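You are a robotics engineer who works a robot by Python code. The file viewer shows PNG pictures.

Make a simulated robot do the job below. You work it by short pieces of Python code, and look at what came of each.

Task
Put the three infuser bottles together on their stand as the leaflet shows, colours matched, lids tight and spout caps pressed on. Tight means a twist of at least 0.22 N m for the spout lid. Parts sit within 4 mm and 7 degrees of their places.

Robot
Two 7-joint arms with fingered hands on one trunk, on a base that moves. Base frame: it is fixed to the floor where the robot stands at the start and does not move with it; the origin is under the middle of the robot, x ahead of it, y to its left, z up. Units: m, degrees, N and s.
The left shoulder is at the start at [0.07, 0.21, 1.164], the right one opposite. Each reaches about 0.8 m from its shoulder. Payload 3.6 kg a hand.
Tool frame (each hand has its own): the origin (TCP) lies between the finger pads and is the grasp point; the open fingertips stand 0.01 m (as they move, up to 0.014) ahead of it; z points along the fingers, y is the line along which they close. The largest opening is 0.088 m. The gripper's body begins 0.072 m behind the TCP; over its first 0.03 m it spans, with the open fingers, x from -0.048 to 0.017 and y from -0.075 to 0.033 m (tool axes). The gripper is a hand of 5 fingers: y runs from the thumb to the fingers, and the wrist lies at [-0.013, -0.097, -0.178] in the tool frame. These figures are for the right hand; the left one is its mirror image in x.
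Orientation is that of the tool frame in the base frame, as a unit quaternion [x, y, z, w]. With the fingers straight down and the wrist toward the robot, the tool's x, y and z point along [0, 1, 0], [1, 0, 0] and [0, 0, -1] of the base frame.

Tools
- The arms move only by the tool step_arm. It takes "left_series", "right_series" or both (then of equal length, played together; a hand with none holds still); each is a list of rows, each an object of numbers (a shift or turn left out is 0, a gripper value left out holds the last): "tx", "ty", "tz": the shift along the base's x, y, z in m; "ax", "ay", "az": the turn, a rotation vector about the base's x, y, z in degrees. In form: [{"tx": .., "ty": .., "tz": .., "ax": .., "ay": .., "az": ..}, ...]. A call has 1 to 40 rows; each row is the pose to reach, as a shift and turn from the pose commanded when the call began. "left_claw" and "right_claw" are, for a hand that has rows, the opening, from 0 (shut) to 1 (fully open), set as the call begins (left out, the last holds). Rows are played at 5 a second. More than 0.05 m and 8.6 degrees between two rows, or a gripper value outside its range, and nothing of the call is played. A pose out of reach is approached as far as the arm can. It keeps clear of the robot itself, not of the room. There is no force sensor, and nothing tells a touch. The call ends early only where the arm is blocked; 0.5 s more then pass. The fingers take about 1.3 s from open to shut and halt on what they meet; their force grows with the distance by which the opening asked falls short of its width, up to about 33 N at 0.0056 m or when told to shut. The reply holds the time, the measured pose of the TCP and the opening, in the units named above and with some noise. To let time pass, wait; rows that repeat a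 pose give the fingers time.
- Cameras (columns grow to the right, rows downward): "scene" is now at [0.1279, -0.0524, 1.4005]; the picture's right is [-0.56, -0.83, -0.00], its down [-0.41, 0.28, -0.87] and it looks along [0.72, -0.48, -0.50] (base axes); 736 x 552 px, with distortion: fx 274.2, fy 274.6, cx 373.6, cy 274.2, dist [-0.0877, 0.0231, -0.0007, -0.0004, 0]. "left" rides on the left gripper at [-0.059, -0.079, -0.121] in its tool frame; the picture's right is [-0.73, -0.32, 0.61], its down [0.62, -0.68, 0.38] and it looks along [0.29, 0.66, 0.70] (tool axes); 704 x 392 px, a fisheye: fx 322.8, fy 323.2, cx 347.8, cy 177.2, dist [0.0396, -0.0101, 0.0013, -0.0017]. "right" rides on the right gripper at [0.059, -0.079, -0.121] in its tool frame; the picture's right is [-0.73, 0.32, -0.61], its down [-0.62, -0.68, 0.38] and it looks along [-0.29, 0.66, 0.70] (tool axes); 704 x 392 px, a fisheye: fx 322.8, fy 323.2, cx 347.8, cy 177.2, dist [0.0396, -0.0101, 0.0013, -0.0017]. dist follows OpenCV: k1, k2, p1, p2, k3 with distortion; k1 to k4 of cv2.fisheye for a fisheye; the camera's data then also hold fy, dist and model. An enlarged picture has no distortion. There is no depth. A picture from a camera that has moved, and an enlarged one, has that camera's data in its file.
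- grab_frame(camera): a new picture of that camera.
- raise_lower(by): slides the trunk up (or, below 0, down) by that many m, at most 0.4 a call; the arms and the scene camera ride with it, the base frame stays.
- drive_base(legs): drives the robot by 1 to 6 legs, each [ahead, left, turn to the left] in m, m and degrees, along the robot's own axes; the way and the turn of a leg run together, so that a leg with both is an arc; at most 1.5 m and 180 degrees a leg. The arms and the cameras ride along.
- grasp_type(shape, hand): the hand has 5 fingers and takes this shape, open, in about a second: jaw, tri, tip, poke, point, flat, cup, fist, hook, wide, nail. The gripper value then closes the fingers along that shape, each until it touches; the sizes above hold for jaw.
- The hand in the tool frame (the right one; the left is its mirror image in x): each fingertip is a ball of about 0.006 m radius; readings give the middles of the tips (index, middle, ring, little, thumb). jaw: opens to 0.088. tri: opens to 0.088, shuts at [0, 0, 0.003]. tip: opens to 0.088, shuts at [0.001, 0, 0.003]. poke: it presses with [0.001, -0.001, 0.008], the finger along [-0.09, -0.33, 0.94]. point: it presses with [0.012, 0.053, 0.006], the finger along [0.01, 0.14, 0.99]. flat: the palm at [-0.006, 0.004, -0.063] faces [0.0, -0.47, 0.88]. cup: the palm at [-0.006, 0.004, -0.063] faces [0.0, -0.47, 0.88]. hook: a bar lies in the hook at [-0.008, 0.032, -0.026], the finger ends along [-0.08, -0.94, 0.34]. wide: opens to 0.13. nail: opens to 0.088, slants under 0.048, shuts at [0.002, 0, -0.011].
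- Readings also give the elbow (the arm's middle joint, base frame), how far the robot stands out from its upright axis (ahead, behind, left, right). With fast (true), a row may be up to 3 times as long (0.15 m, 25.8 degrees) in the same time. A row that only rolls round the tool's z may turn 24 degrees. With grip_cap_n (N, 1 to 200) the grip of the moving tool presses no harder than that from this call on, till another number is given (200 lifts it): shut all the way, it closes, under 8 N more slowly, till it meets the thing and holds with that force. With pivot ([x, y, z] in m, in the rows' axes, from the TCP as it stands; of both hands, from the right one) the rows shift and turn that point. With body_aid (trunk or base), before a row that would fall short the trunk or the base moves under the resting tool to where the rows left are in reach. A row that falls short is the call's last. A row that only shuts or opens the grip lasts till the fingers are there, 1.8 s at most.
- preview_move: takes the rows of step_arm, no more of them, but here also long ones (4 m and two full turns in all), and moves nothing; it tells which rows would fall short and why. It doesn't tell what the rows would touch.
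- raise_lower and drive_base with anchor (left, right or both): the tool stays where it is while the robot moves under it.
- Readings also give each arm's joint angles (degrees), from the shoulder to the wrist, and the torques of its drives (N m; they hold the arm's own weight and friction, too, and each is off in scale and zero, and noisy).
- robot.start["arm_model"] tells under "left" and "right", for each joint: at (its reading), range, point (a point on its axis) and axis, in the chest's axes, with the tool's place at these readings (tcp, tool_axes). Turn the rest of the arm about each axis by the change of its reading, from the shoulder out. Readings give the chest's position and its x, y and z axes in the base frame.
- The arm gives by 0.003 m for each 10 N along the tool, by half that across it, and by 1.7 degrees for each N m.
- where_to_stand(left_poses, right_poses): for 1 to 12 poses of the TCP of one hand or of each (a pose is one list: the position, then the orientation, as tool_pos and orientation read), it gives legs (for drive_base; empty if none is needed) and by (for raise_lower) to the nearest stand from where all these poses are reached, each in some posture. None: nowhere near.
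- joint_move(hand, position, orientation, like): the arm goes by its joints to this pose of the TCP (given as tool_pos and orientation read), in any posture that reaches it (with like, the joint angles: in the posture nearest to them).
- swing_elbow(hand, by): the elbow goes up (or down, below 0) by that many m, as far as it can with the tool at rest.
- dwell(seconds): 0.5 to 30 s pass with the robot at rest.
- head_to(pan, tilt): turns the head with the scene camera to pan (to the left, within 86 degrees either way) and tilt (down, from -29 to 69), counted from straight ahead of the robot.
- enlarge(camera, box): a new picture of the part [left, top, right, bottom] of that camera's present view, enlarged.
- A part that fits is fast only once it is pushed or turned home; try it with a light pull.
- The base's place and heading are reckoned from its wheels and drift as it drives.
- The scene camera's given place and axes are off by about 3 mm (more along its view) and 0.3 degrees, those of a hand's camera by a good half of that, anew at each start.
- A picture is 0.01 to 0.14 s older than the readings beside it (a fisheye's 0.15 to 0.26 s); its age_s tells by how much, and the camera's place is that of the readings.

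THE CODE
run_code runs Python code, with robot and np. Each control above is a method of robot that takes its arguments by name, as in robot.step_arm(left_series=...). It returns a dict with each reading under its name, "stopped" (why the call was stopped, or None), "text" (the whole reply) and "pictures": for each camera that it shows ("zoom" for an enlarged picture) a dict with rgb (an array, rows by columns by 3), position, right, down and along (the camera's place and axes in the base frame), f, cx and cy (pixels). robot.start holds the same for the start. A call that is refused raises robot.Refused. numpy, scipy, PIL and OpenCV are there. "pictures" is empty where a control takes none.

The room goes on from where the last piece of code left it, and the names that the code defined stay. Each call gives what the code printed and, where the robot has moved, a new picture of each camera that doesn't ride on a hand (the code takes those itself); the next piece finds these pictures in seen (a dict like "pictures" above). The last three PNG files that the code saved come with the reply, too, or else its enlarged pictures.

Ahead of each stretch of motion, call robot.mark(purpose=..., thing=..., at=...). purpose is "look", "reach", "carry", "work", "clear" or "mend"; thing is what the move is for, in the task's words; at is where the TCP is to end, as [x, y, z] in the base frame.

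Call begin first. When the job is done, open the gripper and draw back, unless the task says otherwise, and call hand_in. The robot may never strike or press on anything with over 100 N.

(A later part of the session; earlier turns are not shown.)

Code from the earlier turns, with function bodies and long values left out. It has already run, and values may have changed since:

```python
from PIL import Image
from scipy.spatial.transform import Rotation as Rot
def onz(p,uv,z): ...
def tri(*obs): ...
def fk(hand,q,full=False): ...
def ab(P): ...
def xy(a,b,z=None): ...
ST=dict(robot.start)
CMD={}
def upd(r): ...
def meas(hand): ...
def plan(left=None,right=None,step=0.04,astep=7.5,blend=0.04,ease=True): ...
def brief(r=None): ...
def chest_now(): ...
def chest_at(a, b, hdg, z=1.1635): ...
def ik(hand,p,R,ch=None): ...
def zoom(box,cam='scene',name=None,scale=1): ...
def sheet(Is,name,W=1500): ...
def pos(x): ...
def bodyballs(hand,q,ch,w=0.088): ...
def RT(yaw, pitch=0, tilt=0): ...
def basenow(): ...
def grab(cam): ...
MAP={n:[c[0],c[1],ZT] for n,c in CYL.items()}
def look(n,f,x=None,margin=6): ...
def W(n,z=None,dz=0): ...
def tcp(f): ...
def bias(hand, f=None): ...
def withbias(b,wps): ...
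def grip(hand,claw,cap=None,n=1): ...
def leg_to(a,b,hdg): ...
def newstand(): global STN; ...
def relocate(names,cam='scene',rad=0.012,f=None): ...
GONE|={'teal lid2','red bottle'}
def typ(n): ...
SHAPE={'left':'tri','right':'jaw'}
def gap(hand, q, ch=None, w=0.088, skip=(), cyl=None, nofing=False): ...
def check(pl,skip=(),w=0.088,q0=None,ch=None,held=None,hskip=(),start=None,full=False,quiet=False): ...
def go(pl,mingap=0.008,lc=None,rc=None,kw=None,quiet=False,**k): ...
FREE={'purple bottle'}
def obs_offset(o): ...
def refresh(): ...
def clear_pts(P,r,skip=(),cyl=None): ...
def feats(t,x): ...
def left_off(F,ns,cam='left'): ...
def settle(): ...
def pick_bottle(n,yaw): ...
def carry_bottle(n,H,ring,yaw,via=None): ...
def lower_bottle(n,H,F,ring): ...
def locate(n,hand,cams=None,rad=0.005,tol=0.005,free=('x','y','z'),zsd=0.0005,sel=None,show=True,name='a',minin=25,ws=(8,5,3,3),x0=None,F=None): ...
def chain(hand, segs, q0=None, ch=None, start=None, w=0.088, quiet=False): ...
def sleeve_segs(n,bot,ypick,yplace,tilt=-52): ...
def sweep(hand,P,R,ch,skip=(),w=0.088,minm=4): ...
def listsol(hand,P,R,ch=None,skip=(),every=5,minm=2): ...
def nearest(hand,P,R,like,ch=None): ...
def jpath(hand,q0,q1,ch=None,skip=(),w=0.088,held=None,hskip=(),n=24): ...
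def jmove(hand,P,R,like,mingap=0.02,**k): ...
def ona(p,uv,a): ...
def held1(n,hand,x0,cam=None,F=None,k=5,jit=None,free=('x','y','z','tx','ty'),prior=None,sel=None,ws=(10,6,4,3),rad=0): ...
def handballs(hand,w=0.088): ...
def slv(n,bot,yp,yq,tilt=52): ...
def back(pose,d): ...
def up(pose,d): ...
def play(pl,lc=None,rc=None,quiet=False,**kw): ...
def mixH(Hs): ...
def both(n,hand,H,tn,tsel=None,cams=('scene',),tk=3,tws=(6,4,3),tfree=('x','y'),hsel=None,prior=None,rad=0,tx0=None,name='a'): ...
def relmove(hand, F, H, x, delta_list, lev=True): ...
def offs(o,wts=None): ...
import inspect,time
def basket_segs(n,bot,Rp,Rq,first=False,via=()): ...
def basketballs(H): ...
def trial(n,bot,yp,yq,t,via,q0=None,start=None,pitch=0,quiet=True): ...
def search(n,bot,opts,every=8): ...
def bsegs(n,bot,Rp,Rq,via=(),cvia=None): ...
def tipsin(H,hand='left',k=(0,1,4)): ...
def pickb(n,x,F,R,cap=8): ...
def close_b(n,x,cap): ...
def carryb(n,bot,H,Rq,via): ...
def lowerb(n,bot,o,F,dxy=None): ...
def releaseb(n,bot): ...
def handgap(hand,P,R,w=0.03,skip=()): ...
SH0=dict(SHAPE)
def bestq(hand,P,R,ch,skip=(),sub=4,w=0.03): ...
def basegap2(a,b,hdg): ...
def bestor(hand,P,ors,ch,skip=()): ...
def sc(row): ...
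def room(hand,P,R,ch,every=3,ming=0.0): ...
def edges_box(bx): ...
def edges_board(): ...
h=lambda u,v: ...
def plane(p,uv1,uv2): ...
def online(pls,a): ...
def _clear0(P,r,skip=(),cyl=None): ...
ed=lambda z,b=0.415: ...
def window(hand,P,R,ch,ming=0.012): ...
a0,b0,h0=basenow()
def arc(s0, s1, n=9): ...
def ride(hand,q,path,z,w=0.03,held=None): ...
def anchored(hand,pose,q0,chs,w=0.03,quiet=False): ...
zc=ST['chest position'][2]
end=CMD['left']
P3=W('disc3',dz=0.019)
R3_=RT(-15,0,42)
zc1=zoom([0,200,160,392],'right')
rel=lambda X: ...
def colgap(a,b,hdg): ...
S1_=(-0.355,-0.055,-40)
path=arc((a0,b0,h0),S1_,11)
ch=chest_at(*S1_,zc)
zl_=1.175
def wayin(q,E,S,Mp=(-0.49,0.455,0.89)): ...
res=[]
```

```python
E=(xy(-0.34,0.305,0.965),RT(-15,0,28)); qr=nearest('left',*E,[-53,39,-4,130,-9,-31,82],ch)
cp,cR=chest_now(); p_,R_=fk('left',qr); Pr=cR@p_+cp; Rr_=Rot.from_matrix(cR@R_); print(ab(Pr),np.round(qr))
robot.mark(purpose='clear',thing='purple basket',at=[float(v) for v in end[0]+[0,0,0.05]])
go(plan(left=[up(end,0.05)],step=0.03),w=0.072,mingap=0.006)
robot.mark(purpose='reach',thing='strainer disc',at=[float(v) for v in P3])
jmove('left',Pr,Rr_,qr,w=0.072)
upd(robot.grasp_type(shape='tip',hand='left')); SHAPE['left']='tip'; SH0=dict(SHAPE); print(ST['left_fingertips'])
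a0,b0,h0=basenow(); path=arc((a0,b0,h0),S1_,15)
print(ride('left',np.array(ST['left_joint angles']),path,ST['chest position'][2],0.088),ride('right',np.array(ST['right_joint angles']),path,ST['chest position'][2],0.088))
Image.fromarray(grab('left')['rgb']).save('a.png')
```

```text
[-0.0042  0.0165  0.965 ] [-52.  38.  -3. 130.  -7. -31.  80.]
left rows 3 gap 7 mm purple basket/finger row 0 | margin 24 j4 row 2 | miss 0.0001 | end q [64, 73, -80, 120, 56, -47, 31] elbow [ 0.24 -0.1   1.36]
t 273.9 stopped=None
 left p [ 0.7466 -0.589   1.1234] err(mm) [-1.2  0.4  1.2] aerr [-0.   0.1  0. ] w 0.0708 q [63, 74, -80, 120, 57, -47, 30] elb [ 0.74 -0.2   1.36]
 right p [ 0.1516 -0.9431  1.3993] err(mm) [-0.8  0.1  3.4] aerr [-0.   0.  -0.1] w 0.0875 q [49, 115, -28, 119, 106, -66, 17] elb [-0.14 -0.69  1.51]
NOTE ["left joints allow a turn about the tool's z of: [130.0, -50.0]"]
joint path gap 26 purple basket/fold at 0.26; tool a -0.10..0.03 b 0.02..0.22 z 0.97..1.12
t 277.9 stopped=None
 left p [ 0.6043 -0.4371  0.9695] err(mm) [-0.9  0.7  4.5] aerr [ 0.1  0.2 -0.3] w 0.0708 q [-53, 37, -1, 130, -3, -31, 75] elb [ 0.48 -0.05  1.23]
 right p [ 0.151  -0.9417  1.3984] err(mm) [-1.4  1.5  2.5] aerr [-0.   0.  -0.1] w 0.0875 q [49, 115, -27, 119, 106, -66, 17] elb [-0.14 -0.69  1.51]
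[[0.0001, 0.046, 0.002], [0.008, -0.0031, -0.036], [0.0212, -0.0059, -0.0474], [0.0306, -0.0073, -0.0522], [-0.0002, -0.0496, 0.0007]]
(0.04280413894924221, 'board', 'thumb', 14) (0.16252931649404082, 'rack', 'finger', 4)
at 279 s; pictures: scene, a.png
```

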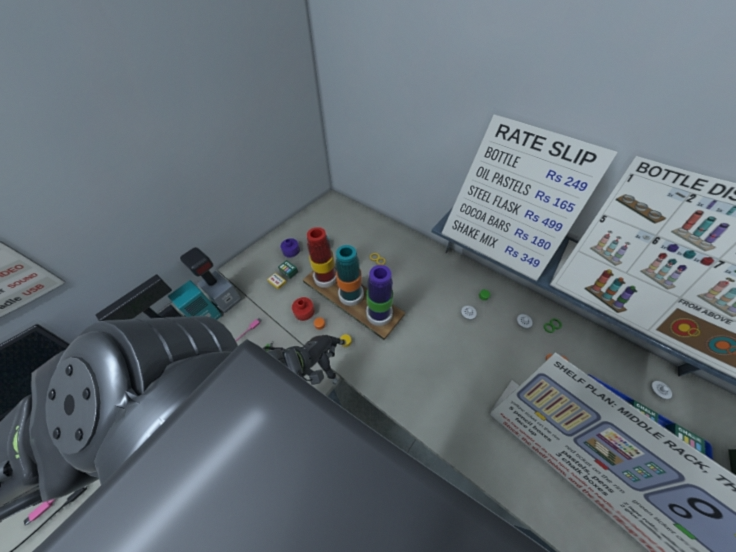

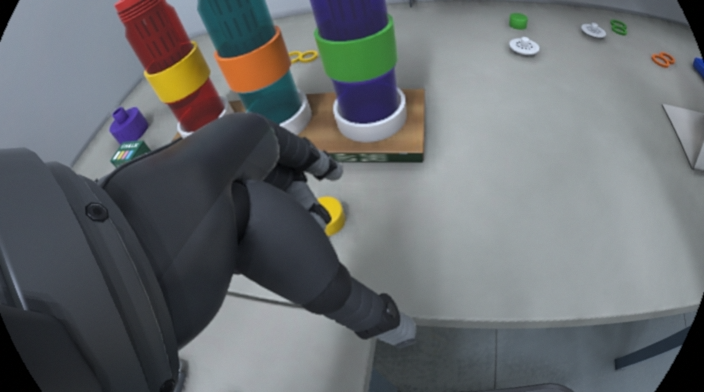

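```python
zq=zoom([590,310,704,392],'left'); Image.fromarray(zq['rgb']).save('a.png')
Lf=grab('left'); print(ab(onz(Lf,(616,363),0)),ab(onz(Lf,(618,367),0)))
print([round(basegap2(*s),3) for s in path],[round(colgap(*s),3) for s in path])
```

```text
[-0.723   0.0643  0.    ] [-0.7304  0.0493  0.    ]
[np.float64(0.041), np.float64(0.051), np.float64(0.061), np.float64(0.07), np.float64(0.078), np.float64(0.083), np.float64(0.087), np.float64(0.089), np.float64(0.089), np.float64(0.087), np.float64(0.084), np.float64(0.078), np.float64(0.072), np.float64(0.068), np.float64(0.059)] [np.float64(0.173), np.float64(0.171), np.float64(0.167), np.float64(0.158), np.float64(0.151), np.float64(0.144), np.float64(0.139), np.float64(0.135), np.float64(0.133), np.float64(0.119), np.float64(0.101), np.float64(0.082), np.float64(0.065), np.float64(0.048), np.float64(0.031)]
at 279 s; pictures: a.png
```

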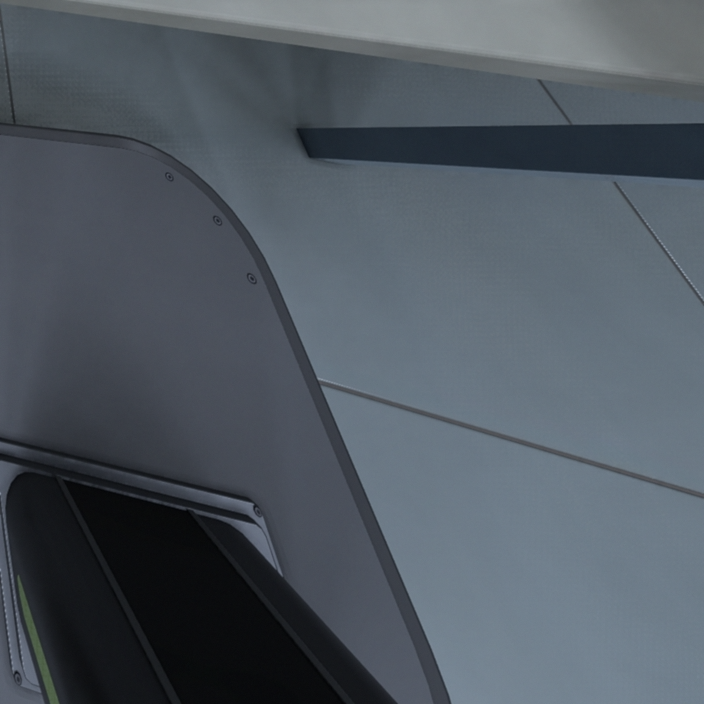

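```python
X,e=tri((zq,(256,502)),(zc1,(112,300))); print('frame corner',rel(X),e); zb_=X[2]
print('column front',rel(onz(zq,(10,478),zb_)),rel(onz(zq,(60,477),zb_)),rel(onz(zq,(190,511),zb_)),rel(onz(zq,(222,520),zb_)),'base edge',rel(onz(zq,(318,378),zb_)),rel(onz(zq,(60,128),zb_)))
```

```text
frame corner [-0.048 -0.119  0.263] [0.0037, 0.0037]
column front [-0.067  0.1    0.263] [-0.059  0.052  0.263] [-0.059 -0.059  0.263] [-0.059 -0.085  0.263] base edge [ 0.041 -0.214  0.263] [ 0.222 -0.029  0.263]
at 279 s; pictures: none, as the robot has not moved
```

```python
r=upd(robot.drive_base(legs=[leg_to(*S1_)])); print(r['stopped'],basenow())
settle(); newstand()
f=relocate(['disc1','disc2','disc3','green cap','green loop','orange loop','green sleeve'])
brief(); print(gap('left',ST['left_joint angles']))
Image.fromarray(grab('left')['rgb']).save('a.png'); Image.fromarray(grab('right')['rgb']).save('b.png')
```

```text
None (np.float64(-0.3543), np.float64(-0.0584), np.float64(-40.11))
green sleeve BAD
{'disc1': [0.1, 0.1], 'disc2': [0.1, 0.1], 'disc3': [-0.2, -0.2], 'green cap': [0.1, -0.0], 'green loop': [0.1, -0.0], 'orange loop': [-0.1, 0.0]} (np.float64(-0.3546), np.float64(-0.0552), np.float64(-40.27))
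t 282.3 stopped=None
 left p [ 0.4874 -0.8678  0.9696] err(mm) [0. 0. 0.] aerr [0. 0. 0.] w 0.0841 q [-53, 37, -1, 130, -3, -31, 75] elb [ 0.67 -0.51  1.24]
 right p [-0.1915 -0.9017  1.3984] err(mm) [0. 0. 0.] aerr [0. 0. 0.] w 0.0875 q [49, 115, -27, 119, 106, -66, 17] elb [-0.22 -0.52  1.51]
(0.04037301066736729, 'board', np.str_('thumb'))
at 282 s; pictures: scene, a.png, b.png
```

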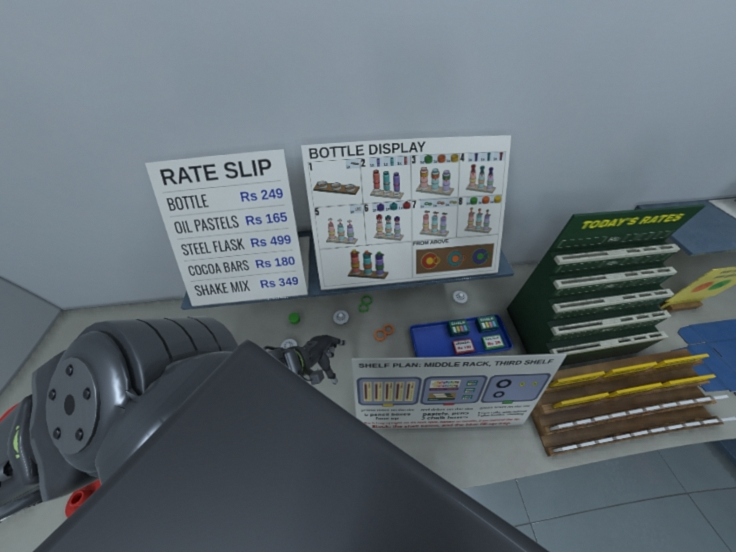

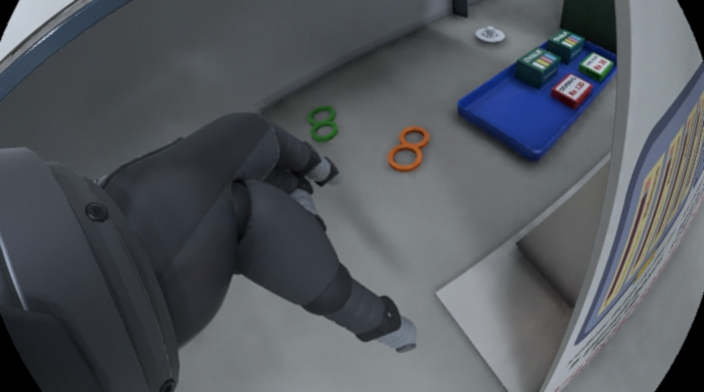

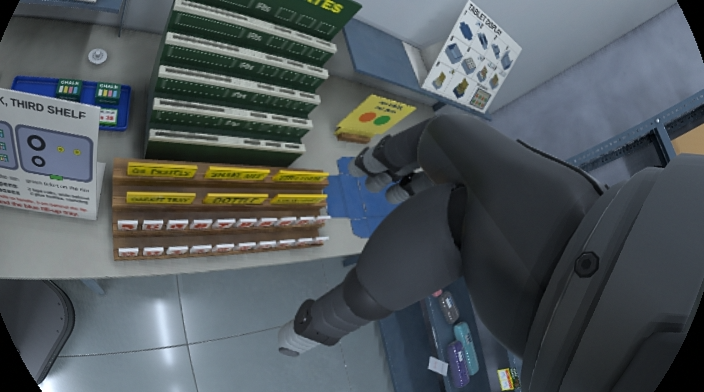

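```python
P3=W('disc3',dz=0.019); R3_=RT(-15,0,42); M=(xy(-0.49,0.452,0.892),R3_)
pl=plan(left=[(xy(-0.39,0.385,0.912),RT(-15,0,39)),M],step=0.03,blend=0.025)
go(pl,mingap=0.015,lc=0.36,w=0.05)
q=np.array(ST['left_joint angles']); print(gap('left',q,None,0.035), ab(np.array(ST['left_elbow'])))
S_=basenow(); zc=ST['chest position'][2]
q2=anchored('left',M,q,[chest_at(*S_,z) for z in np.linspace(zc,zl_,15)])
chain('left',[('in',[(xy(-0.56,0.49,0.888),R3_),(xy(-0.66,0.508,0.888),R3_),(P3+[0,0,0.019],R3_)],(),None)],q0={'left':q2},start=M,ch=chest_at(*S_,zl_),w=0.04)
Image.fromarray(grab('left')['rgb']).save('a.png')
```

```text
left rows 9 gap 22 mm shelf/fore row 8 | margin 16 j4 row 0 | miss 0.0001 | end q [-2, 36, -29, 85, 16, -15, 75] elbow [-0.12  0.26  1.15]
t 284.7 stopped=None
 left p [ 0.4464 -1.0656  0.895 ] err(mm) [-0.8  1.9  3. ] aerr [ 0.1 -0.4  0.2] w 0.0330 q [-4, 36, -27, 87, 17, -16, 73] elb [ 0.64 -0.69  1.15]
 right p [-0.1923 -0.903   1.398 ] err(mm) [-0.8 -1.3 -0.4] aerr [0. 0. 0.] w 0.0875 q [49, 115, -27, 119, 106, -66, 17] elb [-0.22 -0.52  1.51]
NOTE ["left joints allow a turn about the tool's z of: [100.0, -170.0]"]
(0.021869577092506406, 'shelf', np.str_('wrist')) [-0.1168  0.252   1.1489]
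  anchored gap 23 shelf/fore at 0/15 | margin 17 j4 | miss 0.0000 | end q [-3, 54, -14, 127, 30, -50, 83] elbow [-0.06  0.31  0.99]
  in       left rows 8 gap 18 mm disc3 knob/finger row 6 | margin 19 j4 row 0 | miss 0.0001 | end q [42, 16, -36, 76, 21, -52, 73] elbow [-0.33  0.34  0.97]
at 285 s; pictures: scene, a.png
```

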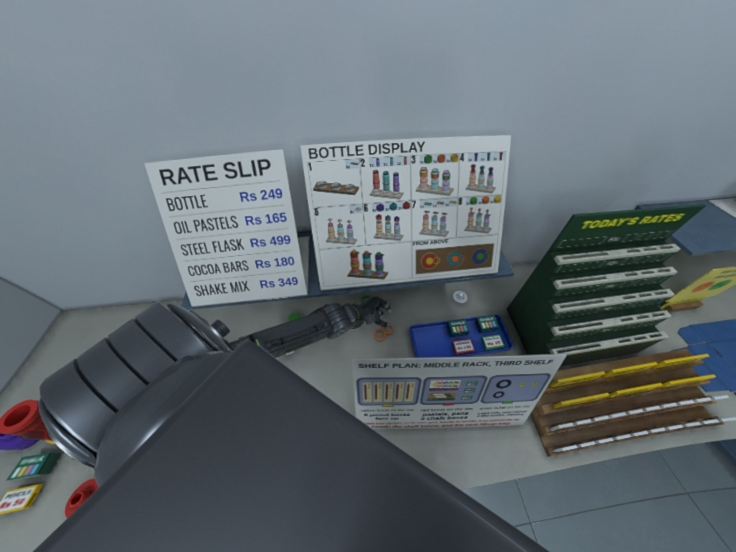

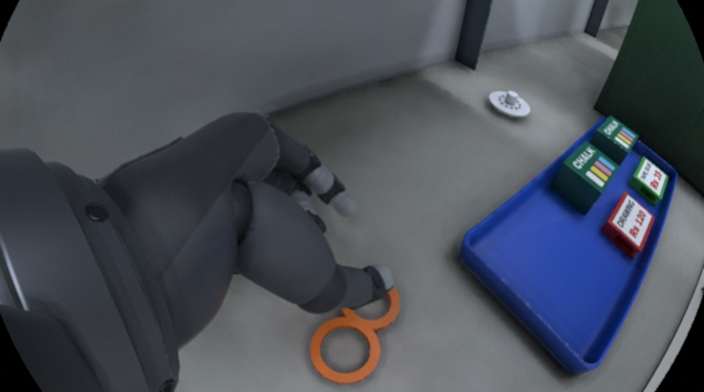

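```python
assert ride('right',np.array(ST['right_joint angles']),[S_],1.175,0.088)[0]>0.05
qp=anchored('left',M,q,[chest_at(*S_,z) for z in np.linspace(zc,zc-0.12,8)])
r=upd(robot.raise_lower(by=-0.12,anchor='left')); print(r['stopped'],ST['chest position']); CMD['right']=meas('right'); brief()
q=np.array(ST['left_joint angles']); print(gap('left',q,None,0.035), ab(np.array(ST['left_elbow'])))
zc=ST['chest position'][2]
q2=anchored('left',M,q,[chest_at(*S_,z) for z in np.linspace(zc,zl_,15)])
chain('left',[('in',[(xy(-0.56,0.49,0.888),R3_),(xy(-0.66,0.508,0.888),R3_),(P3+[0,0,0.019],R3_)],(),None)],q0={'left':q2},start=M,ch=chest_at(*S_,zl_),w=0.04)
X,N=bodyballs('left',q2,chest_at(*S_,zl_),0.035); print('to purple',(np.linalg.norm(ab(X[:,:3])[:,:2]-np.array(MAP['purple bottle'][:2]),axis=1)-X[:,3]-0.0375).min())
```

```text
anchored gap 23 shelf/fore at 0/8 | margin 33 j4 | miss 0.0000 | end q [-7, 45, -20, 111, 21, -34, 78] elbow [-0.08  0.27  1.06]
None [0.2726, -0.5741, 1.287]
t 287.4 stopped=None
 left p [ 0.4465 -1.0644  0.8923] err(mm) [-0.7  3.1  0.3] aerr [-0.1  0.1  0.1] w 0.0331 q [-8, 46, -20, 112, 19, -33, 81] elb [ 0.69 -0.68  1.06]
 right p [-0.1906 -0.9027  1.2788] err(mm) [0. 0. 0.] aerr [0. 0. 0.] w 0.0875 q [49, 115, -27, 119, 106, -66, 17] elb [-0.22 -0.52  1.38]
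(0.024533246771813275, 'shelf', np.str_('wrist')) [-0.0746  0.2708  1.0649]
  anchored gap 24 shelf/wrist at 0/15 | margin 17 j4 | miss 0.0000 | end q [-2, 56, -15, 127, 29, -49, 85] elbow [-0.06  0.31  0.99]
  in       left rows 8 gap 18 mm disc3 knob/finger row 6 | margin 19 j4 row 0 | miss 0.0001 | end q [42, 16, -37, 76, 21, -51, 74] elbow [-0.33  0.34  0.97]
to purple 0.03454225955279162
at 287 s; pictures: scene
```

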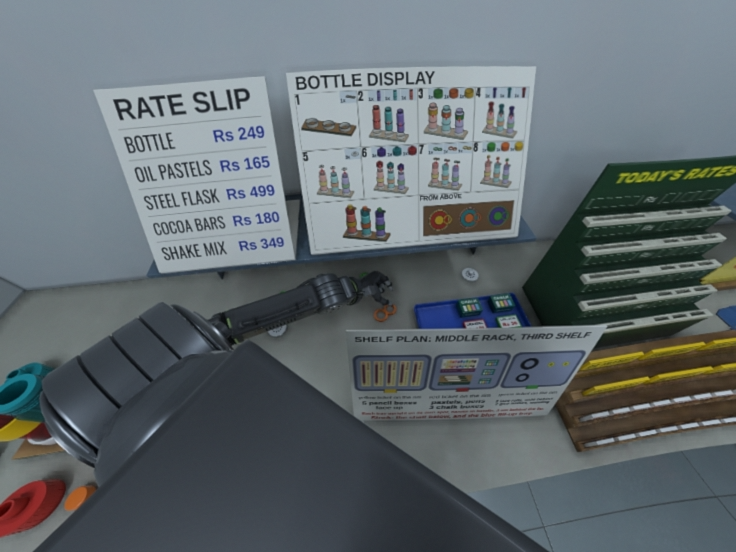

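```python
r=upd(robot.raise_lower(by=-0.11,anchor='left')); print(r['stopped'],ST['chest position']); CMD['right']=meas('right'); brief(); assert not r['stopped']
q=np.array(ST['left_joint angles']); print(gap('left',q,None,0.035), ab(np.array(ST['left_elbow'])))
wps=[(xy(-0.56,0.49,0.888),R3_),(xy(-0.66,0.508,0.888),R3_),(P3+[0,0,0.019],R3_)]
c=check(plan(left=wps,step=0.03,blend=0.02),w=0.036,full=True); assert c['gap']>0.012
go(plan(left=wps[:2],step=0.03,blend=0.02),mingap=0.015,w=0.036)
q=np.array(ST['left_joint angles']); print(gap('left',q,None,0.035), ab(np.array(ST['left_elbow'])))
check(plan(left=wps[2:],step=0.03,blend=0.02),w=0.036,full=True)
Image.fromarray(grab('left')['rgb']).save('a.png')
```

```text
None [0.2726, -0.5751, 1.1777]
t 289.6 stopped=None
 left p [ 0.4467 -1.0645  0.8923] err(mm) [-0.5  3.   0.3] aerr [-0.1 -0.   0.1] w 0.0331 q [-5, 56, -14, 128, 28, -48, 86] elb [ 0.72 -0.7   1.  ]
 right p [-0.1912 -0.9016  1.168 ] err(mm) [0. 0. 0.] aerr [0. 0. 0.] w 0.0875 q [49, 115, -28, 119, 106, -66, 17] elb [-0.22 -0.52  1.28]
(0.024799932169532787, 'shelf', np.str_('wrist')) [-0.0617  0.3041  0.9968]
left rows 11 gap 17 mm disc3 knob/thumb row 10 | margin 18 j4 row 0 | miss 0.0001 | end q [41, 16, -37, 77, 21, -51, 74] elbow [-0.33  0.34  0.97]
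    [1, 53, -17, 124, 29, -50, 84] 23 shelf/wrist
    [8, 49, -21, 120, 29, -51, 82] 24 shelf/wrist
    [14, 45, -24, 115, 29, -52, 79] 25 shelf/wrist
    [19, 41, -27, 110, 28, -54, 78] 25 shelf/wrist
    [23, 37, -29, 106, 27, -55, 77] 25 shelf/wrist
    [27, 33, -31, 101, 26, -55, 76] 25 shelf/wrist
    [31, 29, -33, 96, 24, -55, 76] 25 shelf/wrist
    [34, 25, -34, 90, 23, -54, 75] 25 shelf/wrist
    [38, 21, -36, 84, 22, -53, 75] 21 disc3 knob/finger
    [40, 18, -37, 79, 21, -52, 74] 17 disc3 knob/finger
    [41, 16, -37, 77, 21, -51, 74] 17 disc3 knob/thumb
left rows 8 gap 23 mm shelf/wrist row 1 | margin 18 j4 row 0 | miss 0.0001 | end q [31, 28, -33, 95, 24, -55, 76] elbow [-0.24  0.35  0.95]
t 292.5 stopped=None
 left p [ 0.3389 -1.2072  0.8899] err(mm) [0.7 2.3 1.9] aerr [-0.1 -0.   0.1] w 0.0331 q [30, 29, -32, 97, 24, -55, 75] elb [ 0.59 -0.84  0.95]
 right p [-0.1915 -0.9028  1.1698] err(mm) [-0.3 -1.2  1.8] aerr [0. 0. 0.] w 0.0875 q [49, 116, -28, 120, 106, -66, 17] elb [-0.22 -0.52  1.28]
NOTE ["left joints allow a turn about the tool's z of: [40.0, -120.0]"]
(0.02419465097725386, 'shelf', np.str_('wrist')) [-0.2416  0.3423  0.9483]
left rows 5 gap 17 mm disc3 knob/thumb row 4 | margin 26 j6 row 0 | miss 0.0000 | end q [41, 16, -36, 77, 20, -52, 73] elbow [-0.33  0.34  0.97]
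    [32, 26, -33, 93, 23, -55, 75] 25 shelf/wrist
    [35, 23, -34, 88, 22, -54, 74] 25 shelf/wrist
    [38, 19, -35, 83, 21, -53, 74] 19 disc3 knob/finger
    [40, 17, -36, 79, 21, -52, 74] 18 disc3 knob/finger
    [41, 16, -36, 77, 20, -52, 73] 17 disc3 knob/thumb
at 292 s; pictures: scene, a.png
```

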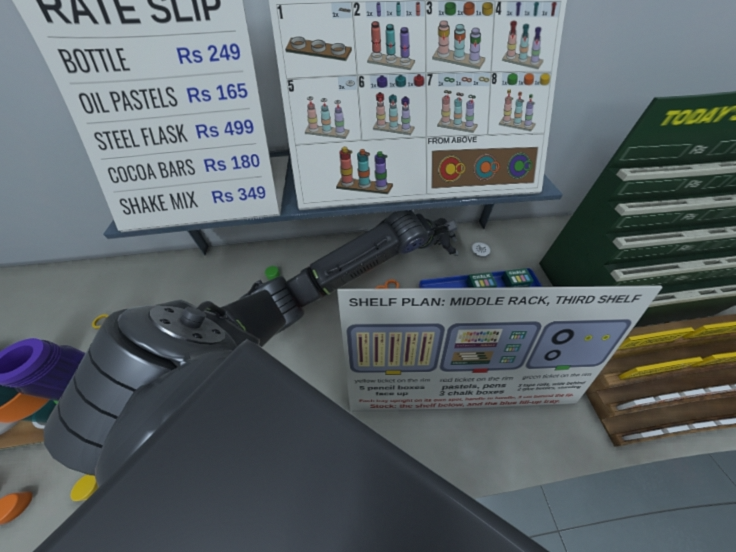

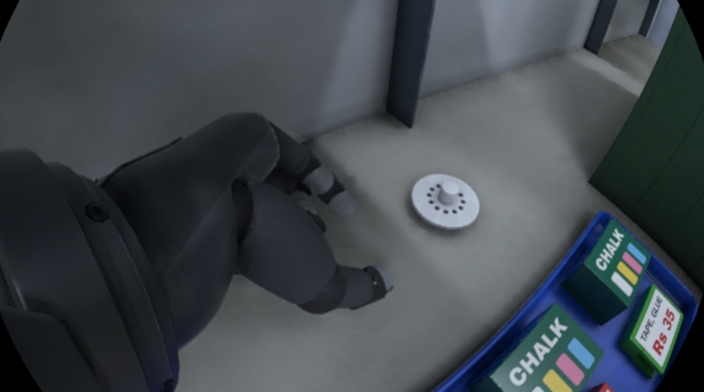

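```python
print(ST['left_fingertips'])
def armgap(hand,q=None,ch=None):
    X,N=bodyballs(hand,np.array(ST[hand+'_joint angles']) if q is None else q,ch or chest_now(),0.03); N=np.array(N); k=(N=='fore')|(N=='upper'); g=clear_pts(ab(X[k,:3]),X[k,3]); return round(g[0]*1000),g[1],N[k][g[2]]
def tipmid(hand):
    T=np.array(ST[hand+'_fingertips']); return (T[0]+T[4])/2
pl=plan(left=[(P3+[0,0,0.016]+R3_.apply([0,0,-0.003]),R3_)],step=0.025,blend=0.0)
c=check(pl,w=0.034); print(armgap('left',c['left'])); assert armgap('left',c['left'])[0]>=15
go(pl,mingap=0.01,w=0.034); print(armgap('left'),ab(np.array(ST['left_elbow'])))
settle()
x,F,ps=locate('disc3','left',cams=('left',),minin=15,rad=0.004)
Image.fromarray(look('disc3',grab('scene'),margin=12)['rgb']).save('b.png')
```

```text
[[0.0006, 0.0222, 0.0023], [0.0072, -0.0039, -0.0399], [0.0212, -0.0059, -0.0474], [0.0308, -0.0063, -0.0513], [-0.0003, -0.023, 0.0024]]
left rows 5 gap 15 mm disc3 knob/thumb row 4 | margin 26 j6 row 0 | miss 0.0001 | end q [41, 16, -36, 77, 20, -52, 73] elbow [-0.33  0.34  0.97]
(23, 'board', np.str_('upper'))
left rows 5 gap 15 mm disc3 knob/thumb row 4 | margin 26 j6 row 0 | miss 0.0001 | end q [41, 16, -36, 77, 20, -52, 73] elbow [-0.33  0.34  0.97]
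t 293.9 stopped=None
 left p [ 0.2761 -1.258   0.8878] err(mm) [0.2 3.1 0.7] aerr [0.  0.1 0.1] w 0.0331 q [40, 17, -36, 79, 20, -52, 74] elb [ 0.52 -0.88  0.97]
 right p [-0.1917 -0.9029  1.1697] err(mm) [-0.5 -1.3  1.7] aerr [0. 0. 0.] w 0.0875 q [49, 116, -28, 119, 106, -66, 17] elb [-0.22 -0.52  1.28]
NOTE ["left joints allow a turn about the tool's z of: [40.0, -40.0]"]
(27, 'board', np.str_('upper')) [-0.3215  0.3421  0.9654]
disc3 at [-0.7423  0.5146  0.8499] off map (mm) [-0.1  0.4  0. ] in tool axes [23.1  2.8 30. ] in 37/52 med 0.63
at 294 s; pictures: scene, a.png, b.png
```

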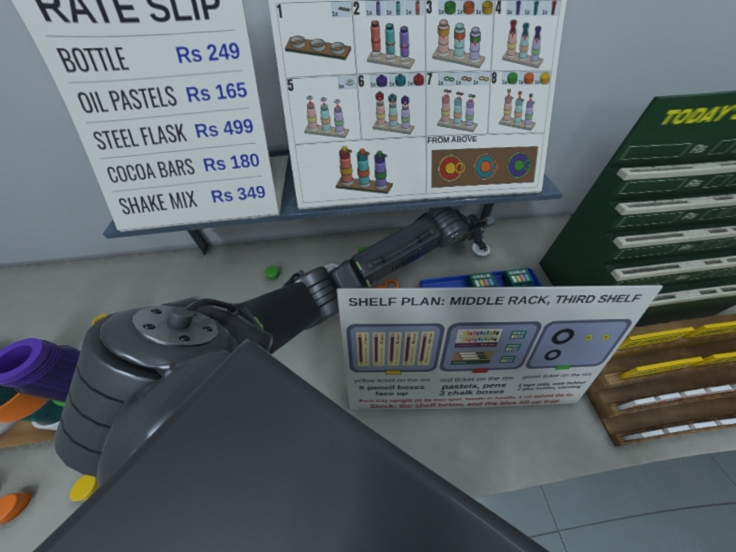

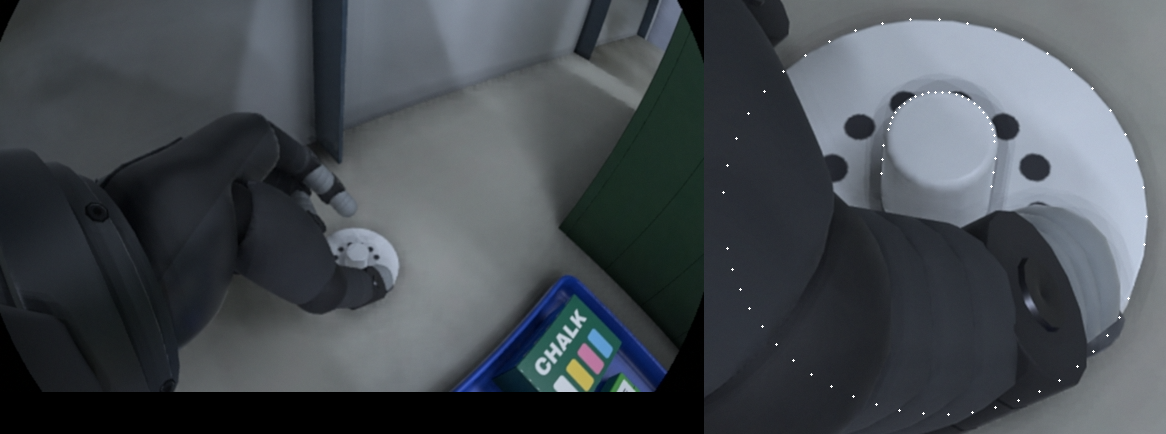

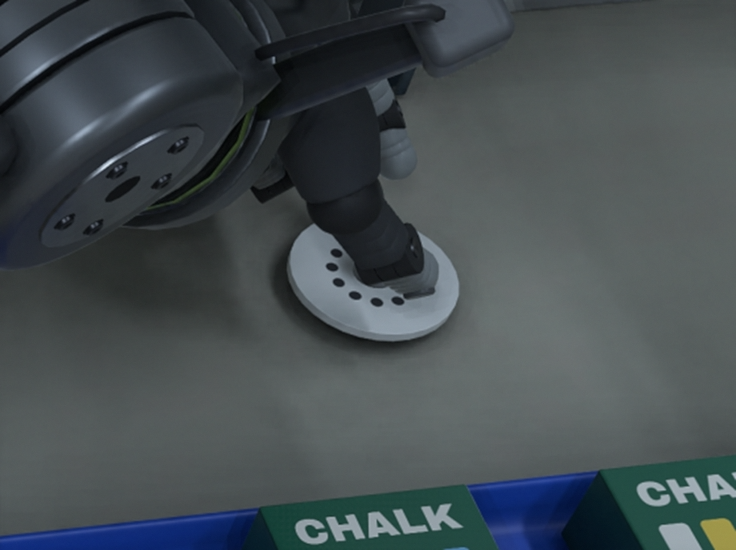

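```python
PIN={'left':np.array([-0.0003,0,0.0028]),'right':np.array([0.0003,0,0.0028])}
def pinch_off(n,x,f,hand='left',h=0.017):
    p,R=tcp(f); c=p+R.apply(PIN[hand]); d=pos(x)+[0,0,h]-c; e=R.apply([0,1,0.]); sx=np.cross(e,[0,0,1.])
    print('pinch to target: along y %.1f, across %.1f, up %.1f mm'%(d@e*1000,d@sx*1000,d[2]*1000)); return d
def down_disc(n,x,F,R,hand='left'):
    b=bias(hand,F[hand]); G=(pos(x)+[0,0,0.017]-R.apply(PIN[hand]),R)
    go(plan(**{hand:withbias(b,[up(G,0.006),G])},step=0.008,blend=0.003),mingap=-0.001,w=0.034,skip=(n,))
    settle(); x,F,ps=locate(n,hand,cams=(hand,),minin=10,rad=0,x0=x); return x,F,pinch_off(n,x,F[hand],hand)
x,F,d=down_disc('disc3',x,F,R3_)
Image.fromarray(look('disc3',grab('scene'),margin=12)['rgb']).save('b.png')
```

```text
left rows 3 gap 10 mm table/thumb row 2 | margin 30 j6 row 0 | miss 0.0001 | end q [40, 16, -37, 75, 20, -49, 73] elbow [-0.33  0.34  0.96]
t 295.7 stopped=None
 left p [ 0.2761 -1.2607  0.8692] err(mm) [0.1 3.3 1. ] aerr [-0.1  0.1  0.3] w 0.0331 q [39, 16, -36, 76, 20, -49, 74] elb [ 0.52 -0.88  0.96]
 right p [-0.1917 -0.9028  1.1698] err(mm) [-0.5 -1.2  1.8] aerr [0. 0. 0.] w 0.0875 q [49, 116, -28, 119, 106, -66, 17] elb [-0.22 -0.52  1.28]
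NOTE ["left joints allow a turn about the tool's z of: [30.0, -90.0]"]
disc3 at [-0.7429  0.515   0.8502] off map (mm) [-0.2 -0.6  0.3] in tool axes [11.1  0.7 15.4] in 38/50 med 0.53 
pinch to target: along y 0.7, across -0.1, up -0.0 mm
at 296 s; pictures: scene, a.png, b.png
```

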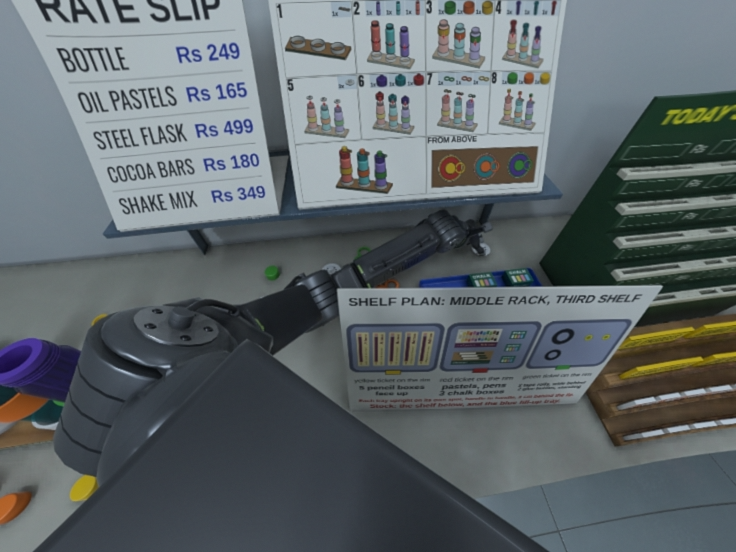

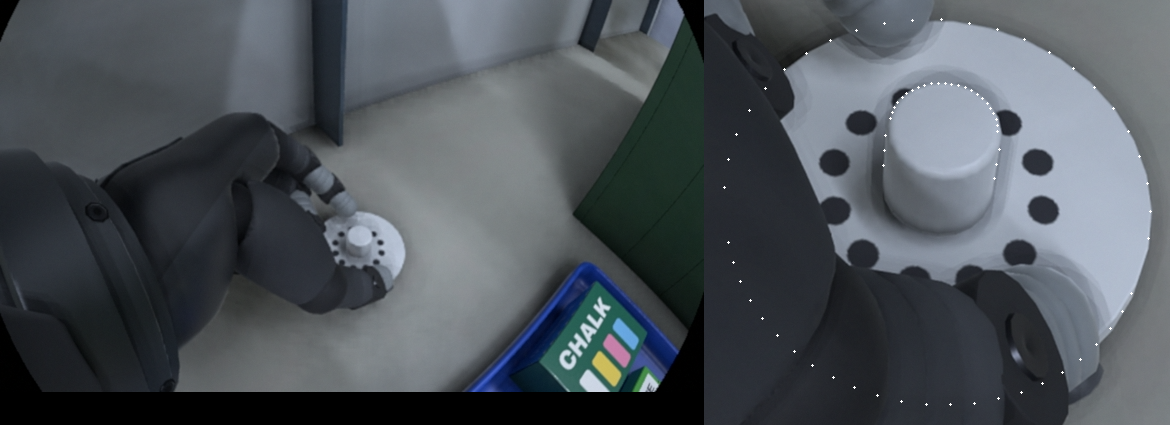

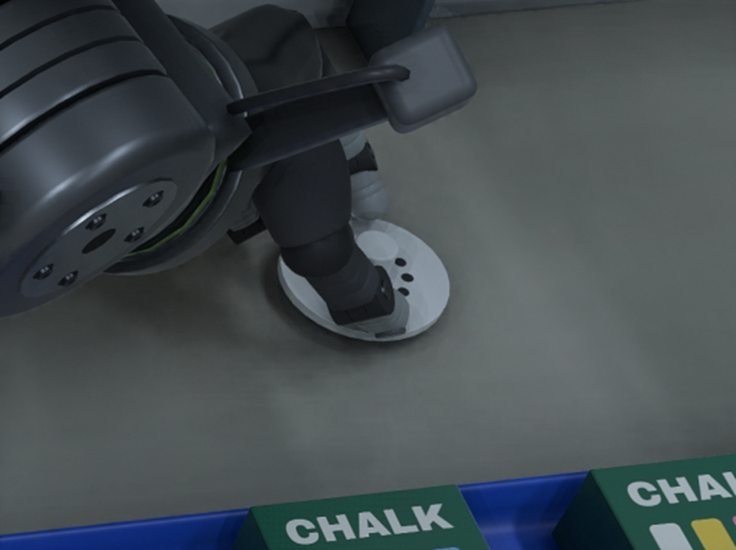

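```python
grip('left',0.0,cap=5)
x2,H,F2,I=held1('disc3','left',x); tipsin(H,k=(0,4))
sheet([Image.fromarray(F2['left']['rgb']),I,Image.fromarray(look('disc3',grab('scene'),margin=12)['rgb'])],'a')
```

```text
t 298.2 width 0.007 tips [[-0.0007, 0.0088, 0.003], [0.0063, -0.0033, -0.044], [0.0203, -0.0057, -0.0515], [0.0293, -0.0063, -0.0564], [0.0, -0.01, 0.0029]] torq [15.66, 0.13, 3.71, 6.14, -0.07, 0.56, -0.04] None
[47, 47, 47, 46, 32] 57 0.37
  left disc3 room [-0.7422  0.514   0.8508] lean [-0.13 -0.38] in tool [11.1 -0.5 14.8] [-0.673  0.005 -0.74 ] sd {'x': 0.05, 'y': 0.1, 'z': 0.14, 'tx': 3.1, 'ty': 2.88} 
tips: height [16.7 16.2] radius [9.2 9.6]
at 298 s; pictures: scene, a.png
```

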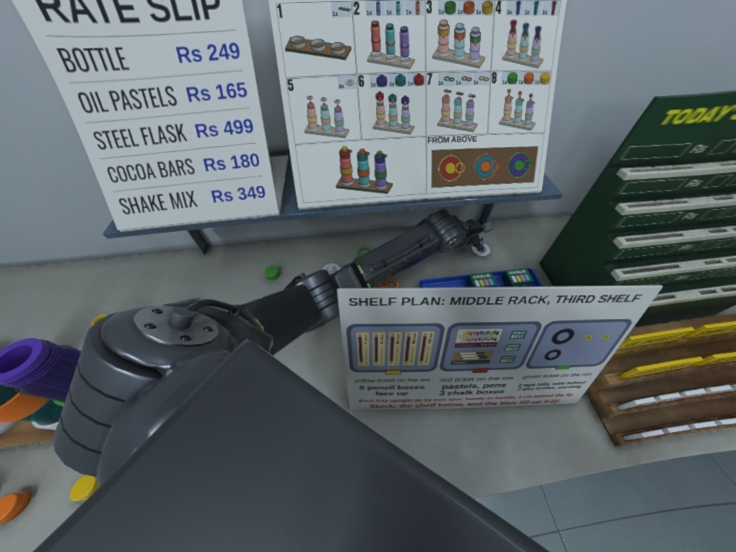

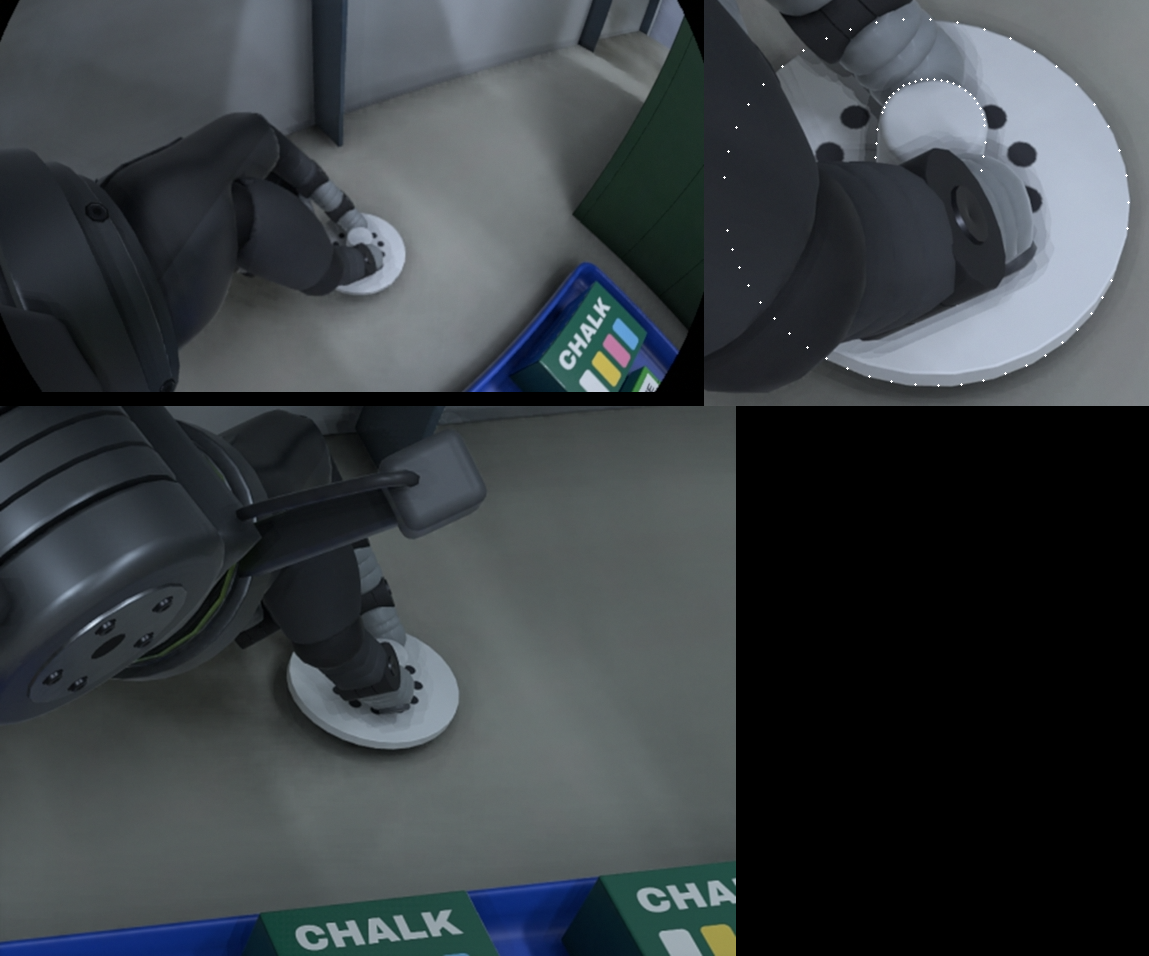

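```python
Hd=H; GONE.add('disc3'); FREE.add('disc3'); refresh()
SHAPE['left']='tri'; SHAPE['right']='tri'
t0=time.time(); res=[]
def holdpose(hand,bot,yaw,tilt=58,short=0.004,h=0.142):
    R=RT(yaw,0,tilt if hand=='left' else -tilt); zh=R.apply([0,0,1.])*[1,1,0]; zh/=np.linalg.norm(zh); return W(bot,dz=h)-short*zh,R
for hd,ys in(('right',range(-110,1,10)),('left',range(0,111,10))):
    for bot in('purple','teal','red'):
        o=[]
        for y in ys:
            P,R=holdpose(hd,bot+' bottle',y); B,N=handballs(hd,0.08); g=clear_pts(ab(R.apply(B[:,:3])+P),B[:,3],(bot+' bottle',bot+' basket')); o.append('%d:%.0f'%(y,g[0]*1000))
        print(hd,bot,' '.join(o))
def margin(hand,P,R,ch):
    sol,d=ik(hand,P,R,ch); return sol[:,7].max() if len(sol) else -1
for a in(-0.32,-0.27,-0.22,-0.18):
  for b in(-0.26,-0.2,-0.14,-0.08,-0.03):
    for hdg in(20,35,50,65):
      if basegap2(a,b,hdg)<0.022 or colgap(a,b,hdg)<0.025: continue
      z=1.24; ch=chest_at(a,b,hdg,z); row={}
      for bot in('purple','teal','red'):
        row['hR'+bot[0]]=max(margin('right',*holdpose('right',bot+' bottle',y),ch) for y in(-40,-60))
      for n in('red lid','purple lid','teal lid'): row[n[0]+'lid']=max(margin('left',W(n,dz=0.026),RT(y),ch) for y in(30,60,90))
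      row['d2']=max(margin('left',W('disc2',dz=0.019),RT(y,0,38),ch) for y in(10,35,60))
      row['tR']=max(margin('right',W('red bottle',dz=0.21),RT(y),ch) for y in(70,))
      res.append(((a,b,hdg,z),row))
SHAPE.update(SH0)
for k,row in res: print(k,' '.join('%s:%.0f'%(n,x) for n,x in row.items()))
print(time.time()-t0)
```

```text
right purple -110:16 -100:16 -90:15 -80:15 -70:15 -60:15 -50:15 -40:15 -30:15 -20:15 -10:15 0:15
right teal -110:15 -100:15 -90:15 -80:15 -70:14 -60:10 -50:9 -40:5 -30:-6 -20:-19 -10:-28 0:-33
right red -110:15 -100:15 -90:15 -80:15 -70:15 -60:10 -50:10 -40:6 -30:-5 -20:-18 -10:-27 0:-31
left purple 0:-32 10:-26 20:-18 30:-5 40:6 50:9 60:10 70:15 80:15 90:15 100:15 110:15
left teal 0:-33 10:-27 20:-19 30:-6 40:6 50:10 60:10 70:15 80:15 90:15 100:15 110:15
left red 0:15 10:15 20:15 30:15 40:15 50:15 60:15 70:15 80:15 90:15 100:15 110:15
(-0.32, -0.26, 20, 1.24) hRp:0 hRt:-1 hRr:-1 rlid:42 plid:-1 tlid:-1 d2:-1 tR:-1
(-0.32, -0.26, 35, 1.24) hRp:3 hRt:1 hRr:-1 rlid:41 plid:-1 tlid:-1 d2:-1 tR:-1
(-0.32, -0.26, 50, 1.24) hRp:4 hRt:2 hRr:-1 rlid:44 plid:-1 tlid:-1 d2:-1 tR:-1
(-0.32, -0.26, 65, 1.24) hRp:6 hRt:6 hRr:6 rlid:16 plid:-1 tlid:-1 d2:-1 tR:33
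(-0.32, -0.2, 20, 1.24) hRp:-1 hRt:-1 hRr:-1 rlid:38 plid:-1 tlid:-1 d2:-1 tR:-1
(-0.32, -0.2, 35, 1.24) hRp:1 hRt:-1 hRr:-1 rlid:42 plid:-1 tlid:-1 d2:-1 tR:-1
(-0.32, -0.2, 50, 1.24) hRp:1 hRt:0 hRr:-1 rlid:43 plid:-1 tlid:-1 d2:-1 tR:10
(-0.32, -0.2, 65, 1.24) hRp:3 hRt:1 hRr:1 rlid:33 plid:-1 tlid:-1 d2:-1 tR:31
(-0.32, -0.14, 20, 1.24) hRp:-1 hRt:-1 hRr:-1 rlid:31 plid:-1 tlid:-1 d2:5 tR:-1
(-0.32, -0.14, 35, 1.24) hRp:-1 hRt:-1 hRr:-1 rlid:39 plid:-1 tlid:-1 d2:-1 tR:-1
(-0.32, -0.14, 50, 1.24) hRp:-1 hRt:-1 hRr:-1 rlid:43 plid:-1 tlid:-1 d2:-1 tR:16
(-0.32, -0.14, 65, 1.24) hRp:-1 hRt:-1 hRr:-1 rlid:44 plid:-1 tlid:-1 d2:-1 tR:30
(-0.32, -0.08, 20, 1.24) hRp:-1 hRt:-1 hRr:-1 rlid:26 plid:32 tlid:41 d2:20 tR:-1
(-0.32, -0.08, 35, 1.24) hRp:-1 hRt:-1 hRr:-1 rlid:32 plid:-1 tlid:-1 d2:-1 tR:-1
(-0.32, -0.08, 50, 1.24) hRp:-1 hRt:-1 hRr:-1 rlid:43 plid:-1 tlid:-1 d2:-1 tR:14
(-0.32, -0.03, 20, 1.24) hRp:-1 hRt:-1 hRr:-1 rlid:24 plid:48 tlid:50 d2:27 tR:-1
(-0.27, -0.26, 20, 1.24) hRp:2 hRt:-1 hRr:-1 rlid:36 plid:-1 tlid:-1 d2:-1 tR:-1
(-0.27, -0.26, 35, 1.24) hRp:5 hRt:4 hRr:-1 rlid:37 plid:-1 tlid:-1 d2:-1 tR:-1
(-0.27, -0.26, 50, 1.24) hRp:6 hRt:3 hRr:6 rlid:40 plid:-1 tlid:-1 d2:-1 tR:30
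(-0.27, -0.26, 65, 1.24) hRp:7 hRt:5 hRr:5 rlid:22 plid:-1 tlid:-1 d2:-1 tR:33
(-0.27, -0.2, 35, 1.24) hRp:2 hRt:-1 hRr:-1 rlid:36 plid:-1 tlid:-1 d2:-1 tR:-1
(-0.27, -0.2, 50, 1.24) hRp:3 hRt:-1 hRr:1 rlid:38 plid:-1 tlid:-1 d2:-1 tR:31
(-0.27, -0.2, 65, 1.24) hRp:4 hRt:2 hRr:1 rlid:36 plid:-1 tlid:-1 d2:-1 tR:30
(-0.27, -0.14, 50, 1.24) hRp:1 hRt:-1 hRr:-1 rlid:38 plid:-1 tlid:-1 d2:-1 tR:28
(-0.27, -0.14, 65, 1.24) hRp:1 hRt:-1 hRr:-1 rlid:40 plid:-1 tlid:-1 d2:-1 tR:28
(-0.27, -0.03, 20, 1.24) hRp:-1 hRt:-1 hRr:-1 rlid:14 plid:54 tlid:51 d2:19 tR:-1
(-0.22, -0.26, 20, 1.24) hRp:5 hRt:-1 hRr:-1 rlid:30 plid:-1 tlid:-1 d2:-1 tR:-1
(-0.22, -0.26, 35, 1.24) hRp:7 hRt:4 hRr:0 rlid:32 plid:-1 tlid:-1 d2:-1 tR:13
(-0.22, -0.26, 50, 1.24) hRp:7 hRt:5 hRr:3 rlid:36 plid:-1 tlid:-1 d2:-1 tR:34
(-0.22, -0.26, 65, 1.24) hRp:7 hRt:6 hRr:5 rlid:24 plid:-1 tlid:-1 d2:-1 tR:32
(-0.22, -0.2, 50, 1.24) hRp:5 hRt:1 hRr:0 rlid:34 plid:-1 tlid:-1 d2:-1 tR:33
(-0.22, -0.2, 65, 1.24) hRp:4 hRt:2 hRr:1 rlid:35 plid:-1 tlid:-1 d2:-1 tR:29
(-0.18, -0.26, 20, 1.24) hRp:7 hRt:1 hRr:-1 rlid:25 plid:-1 tlid:-1 d2:-1 tR:-1
(-0.18, -0.26, 35, 1.24) hRp:9 hRt:4 hRr:2 rlid:27 plid:-1 tlid:-1 d2:-1 tR:26
(-0.18, -0.26, 50, 1.24) hRp:10 hRt:6 hRr:2 rlid:32 plid:-1 tlid:-1 d2:-1 tR:34
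(-0.18, -0.26, 65, 1.24) hRp:2 hRt:6 hRr:5 rlid:24 plid:-1 tlid:-1 d2:-1 tR:30
0.9255342483520508
at 298 s; pictures: none, as the robot has not moved
```

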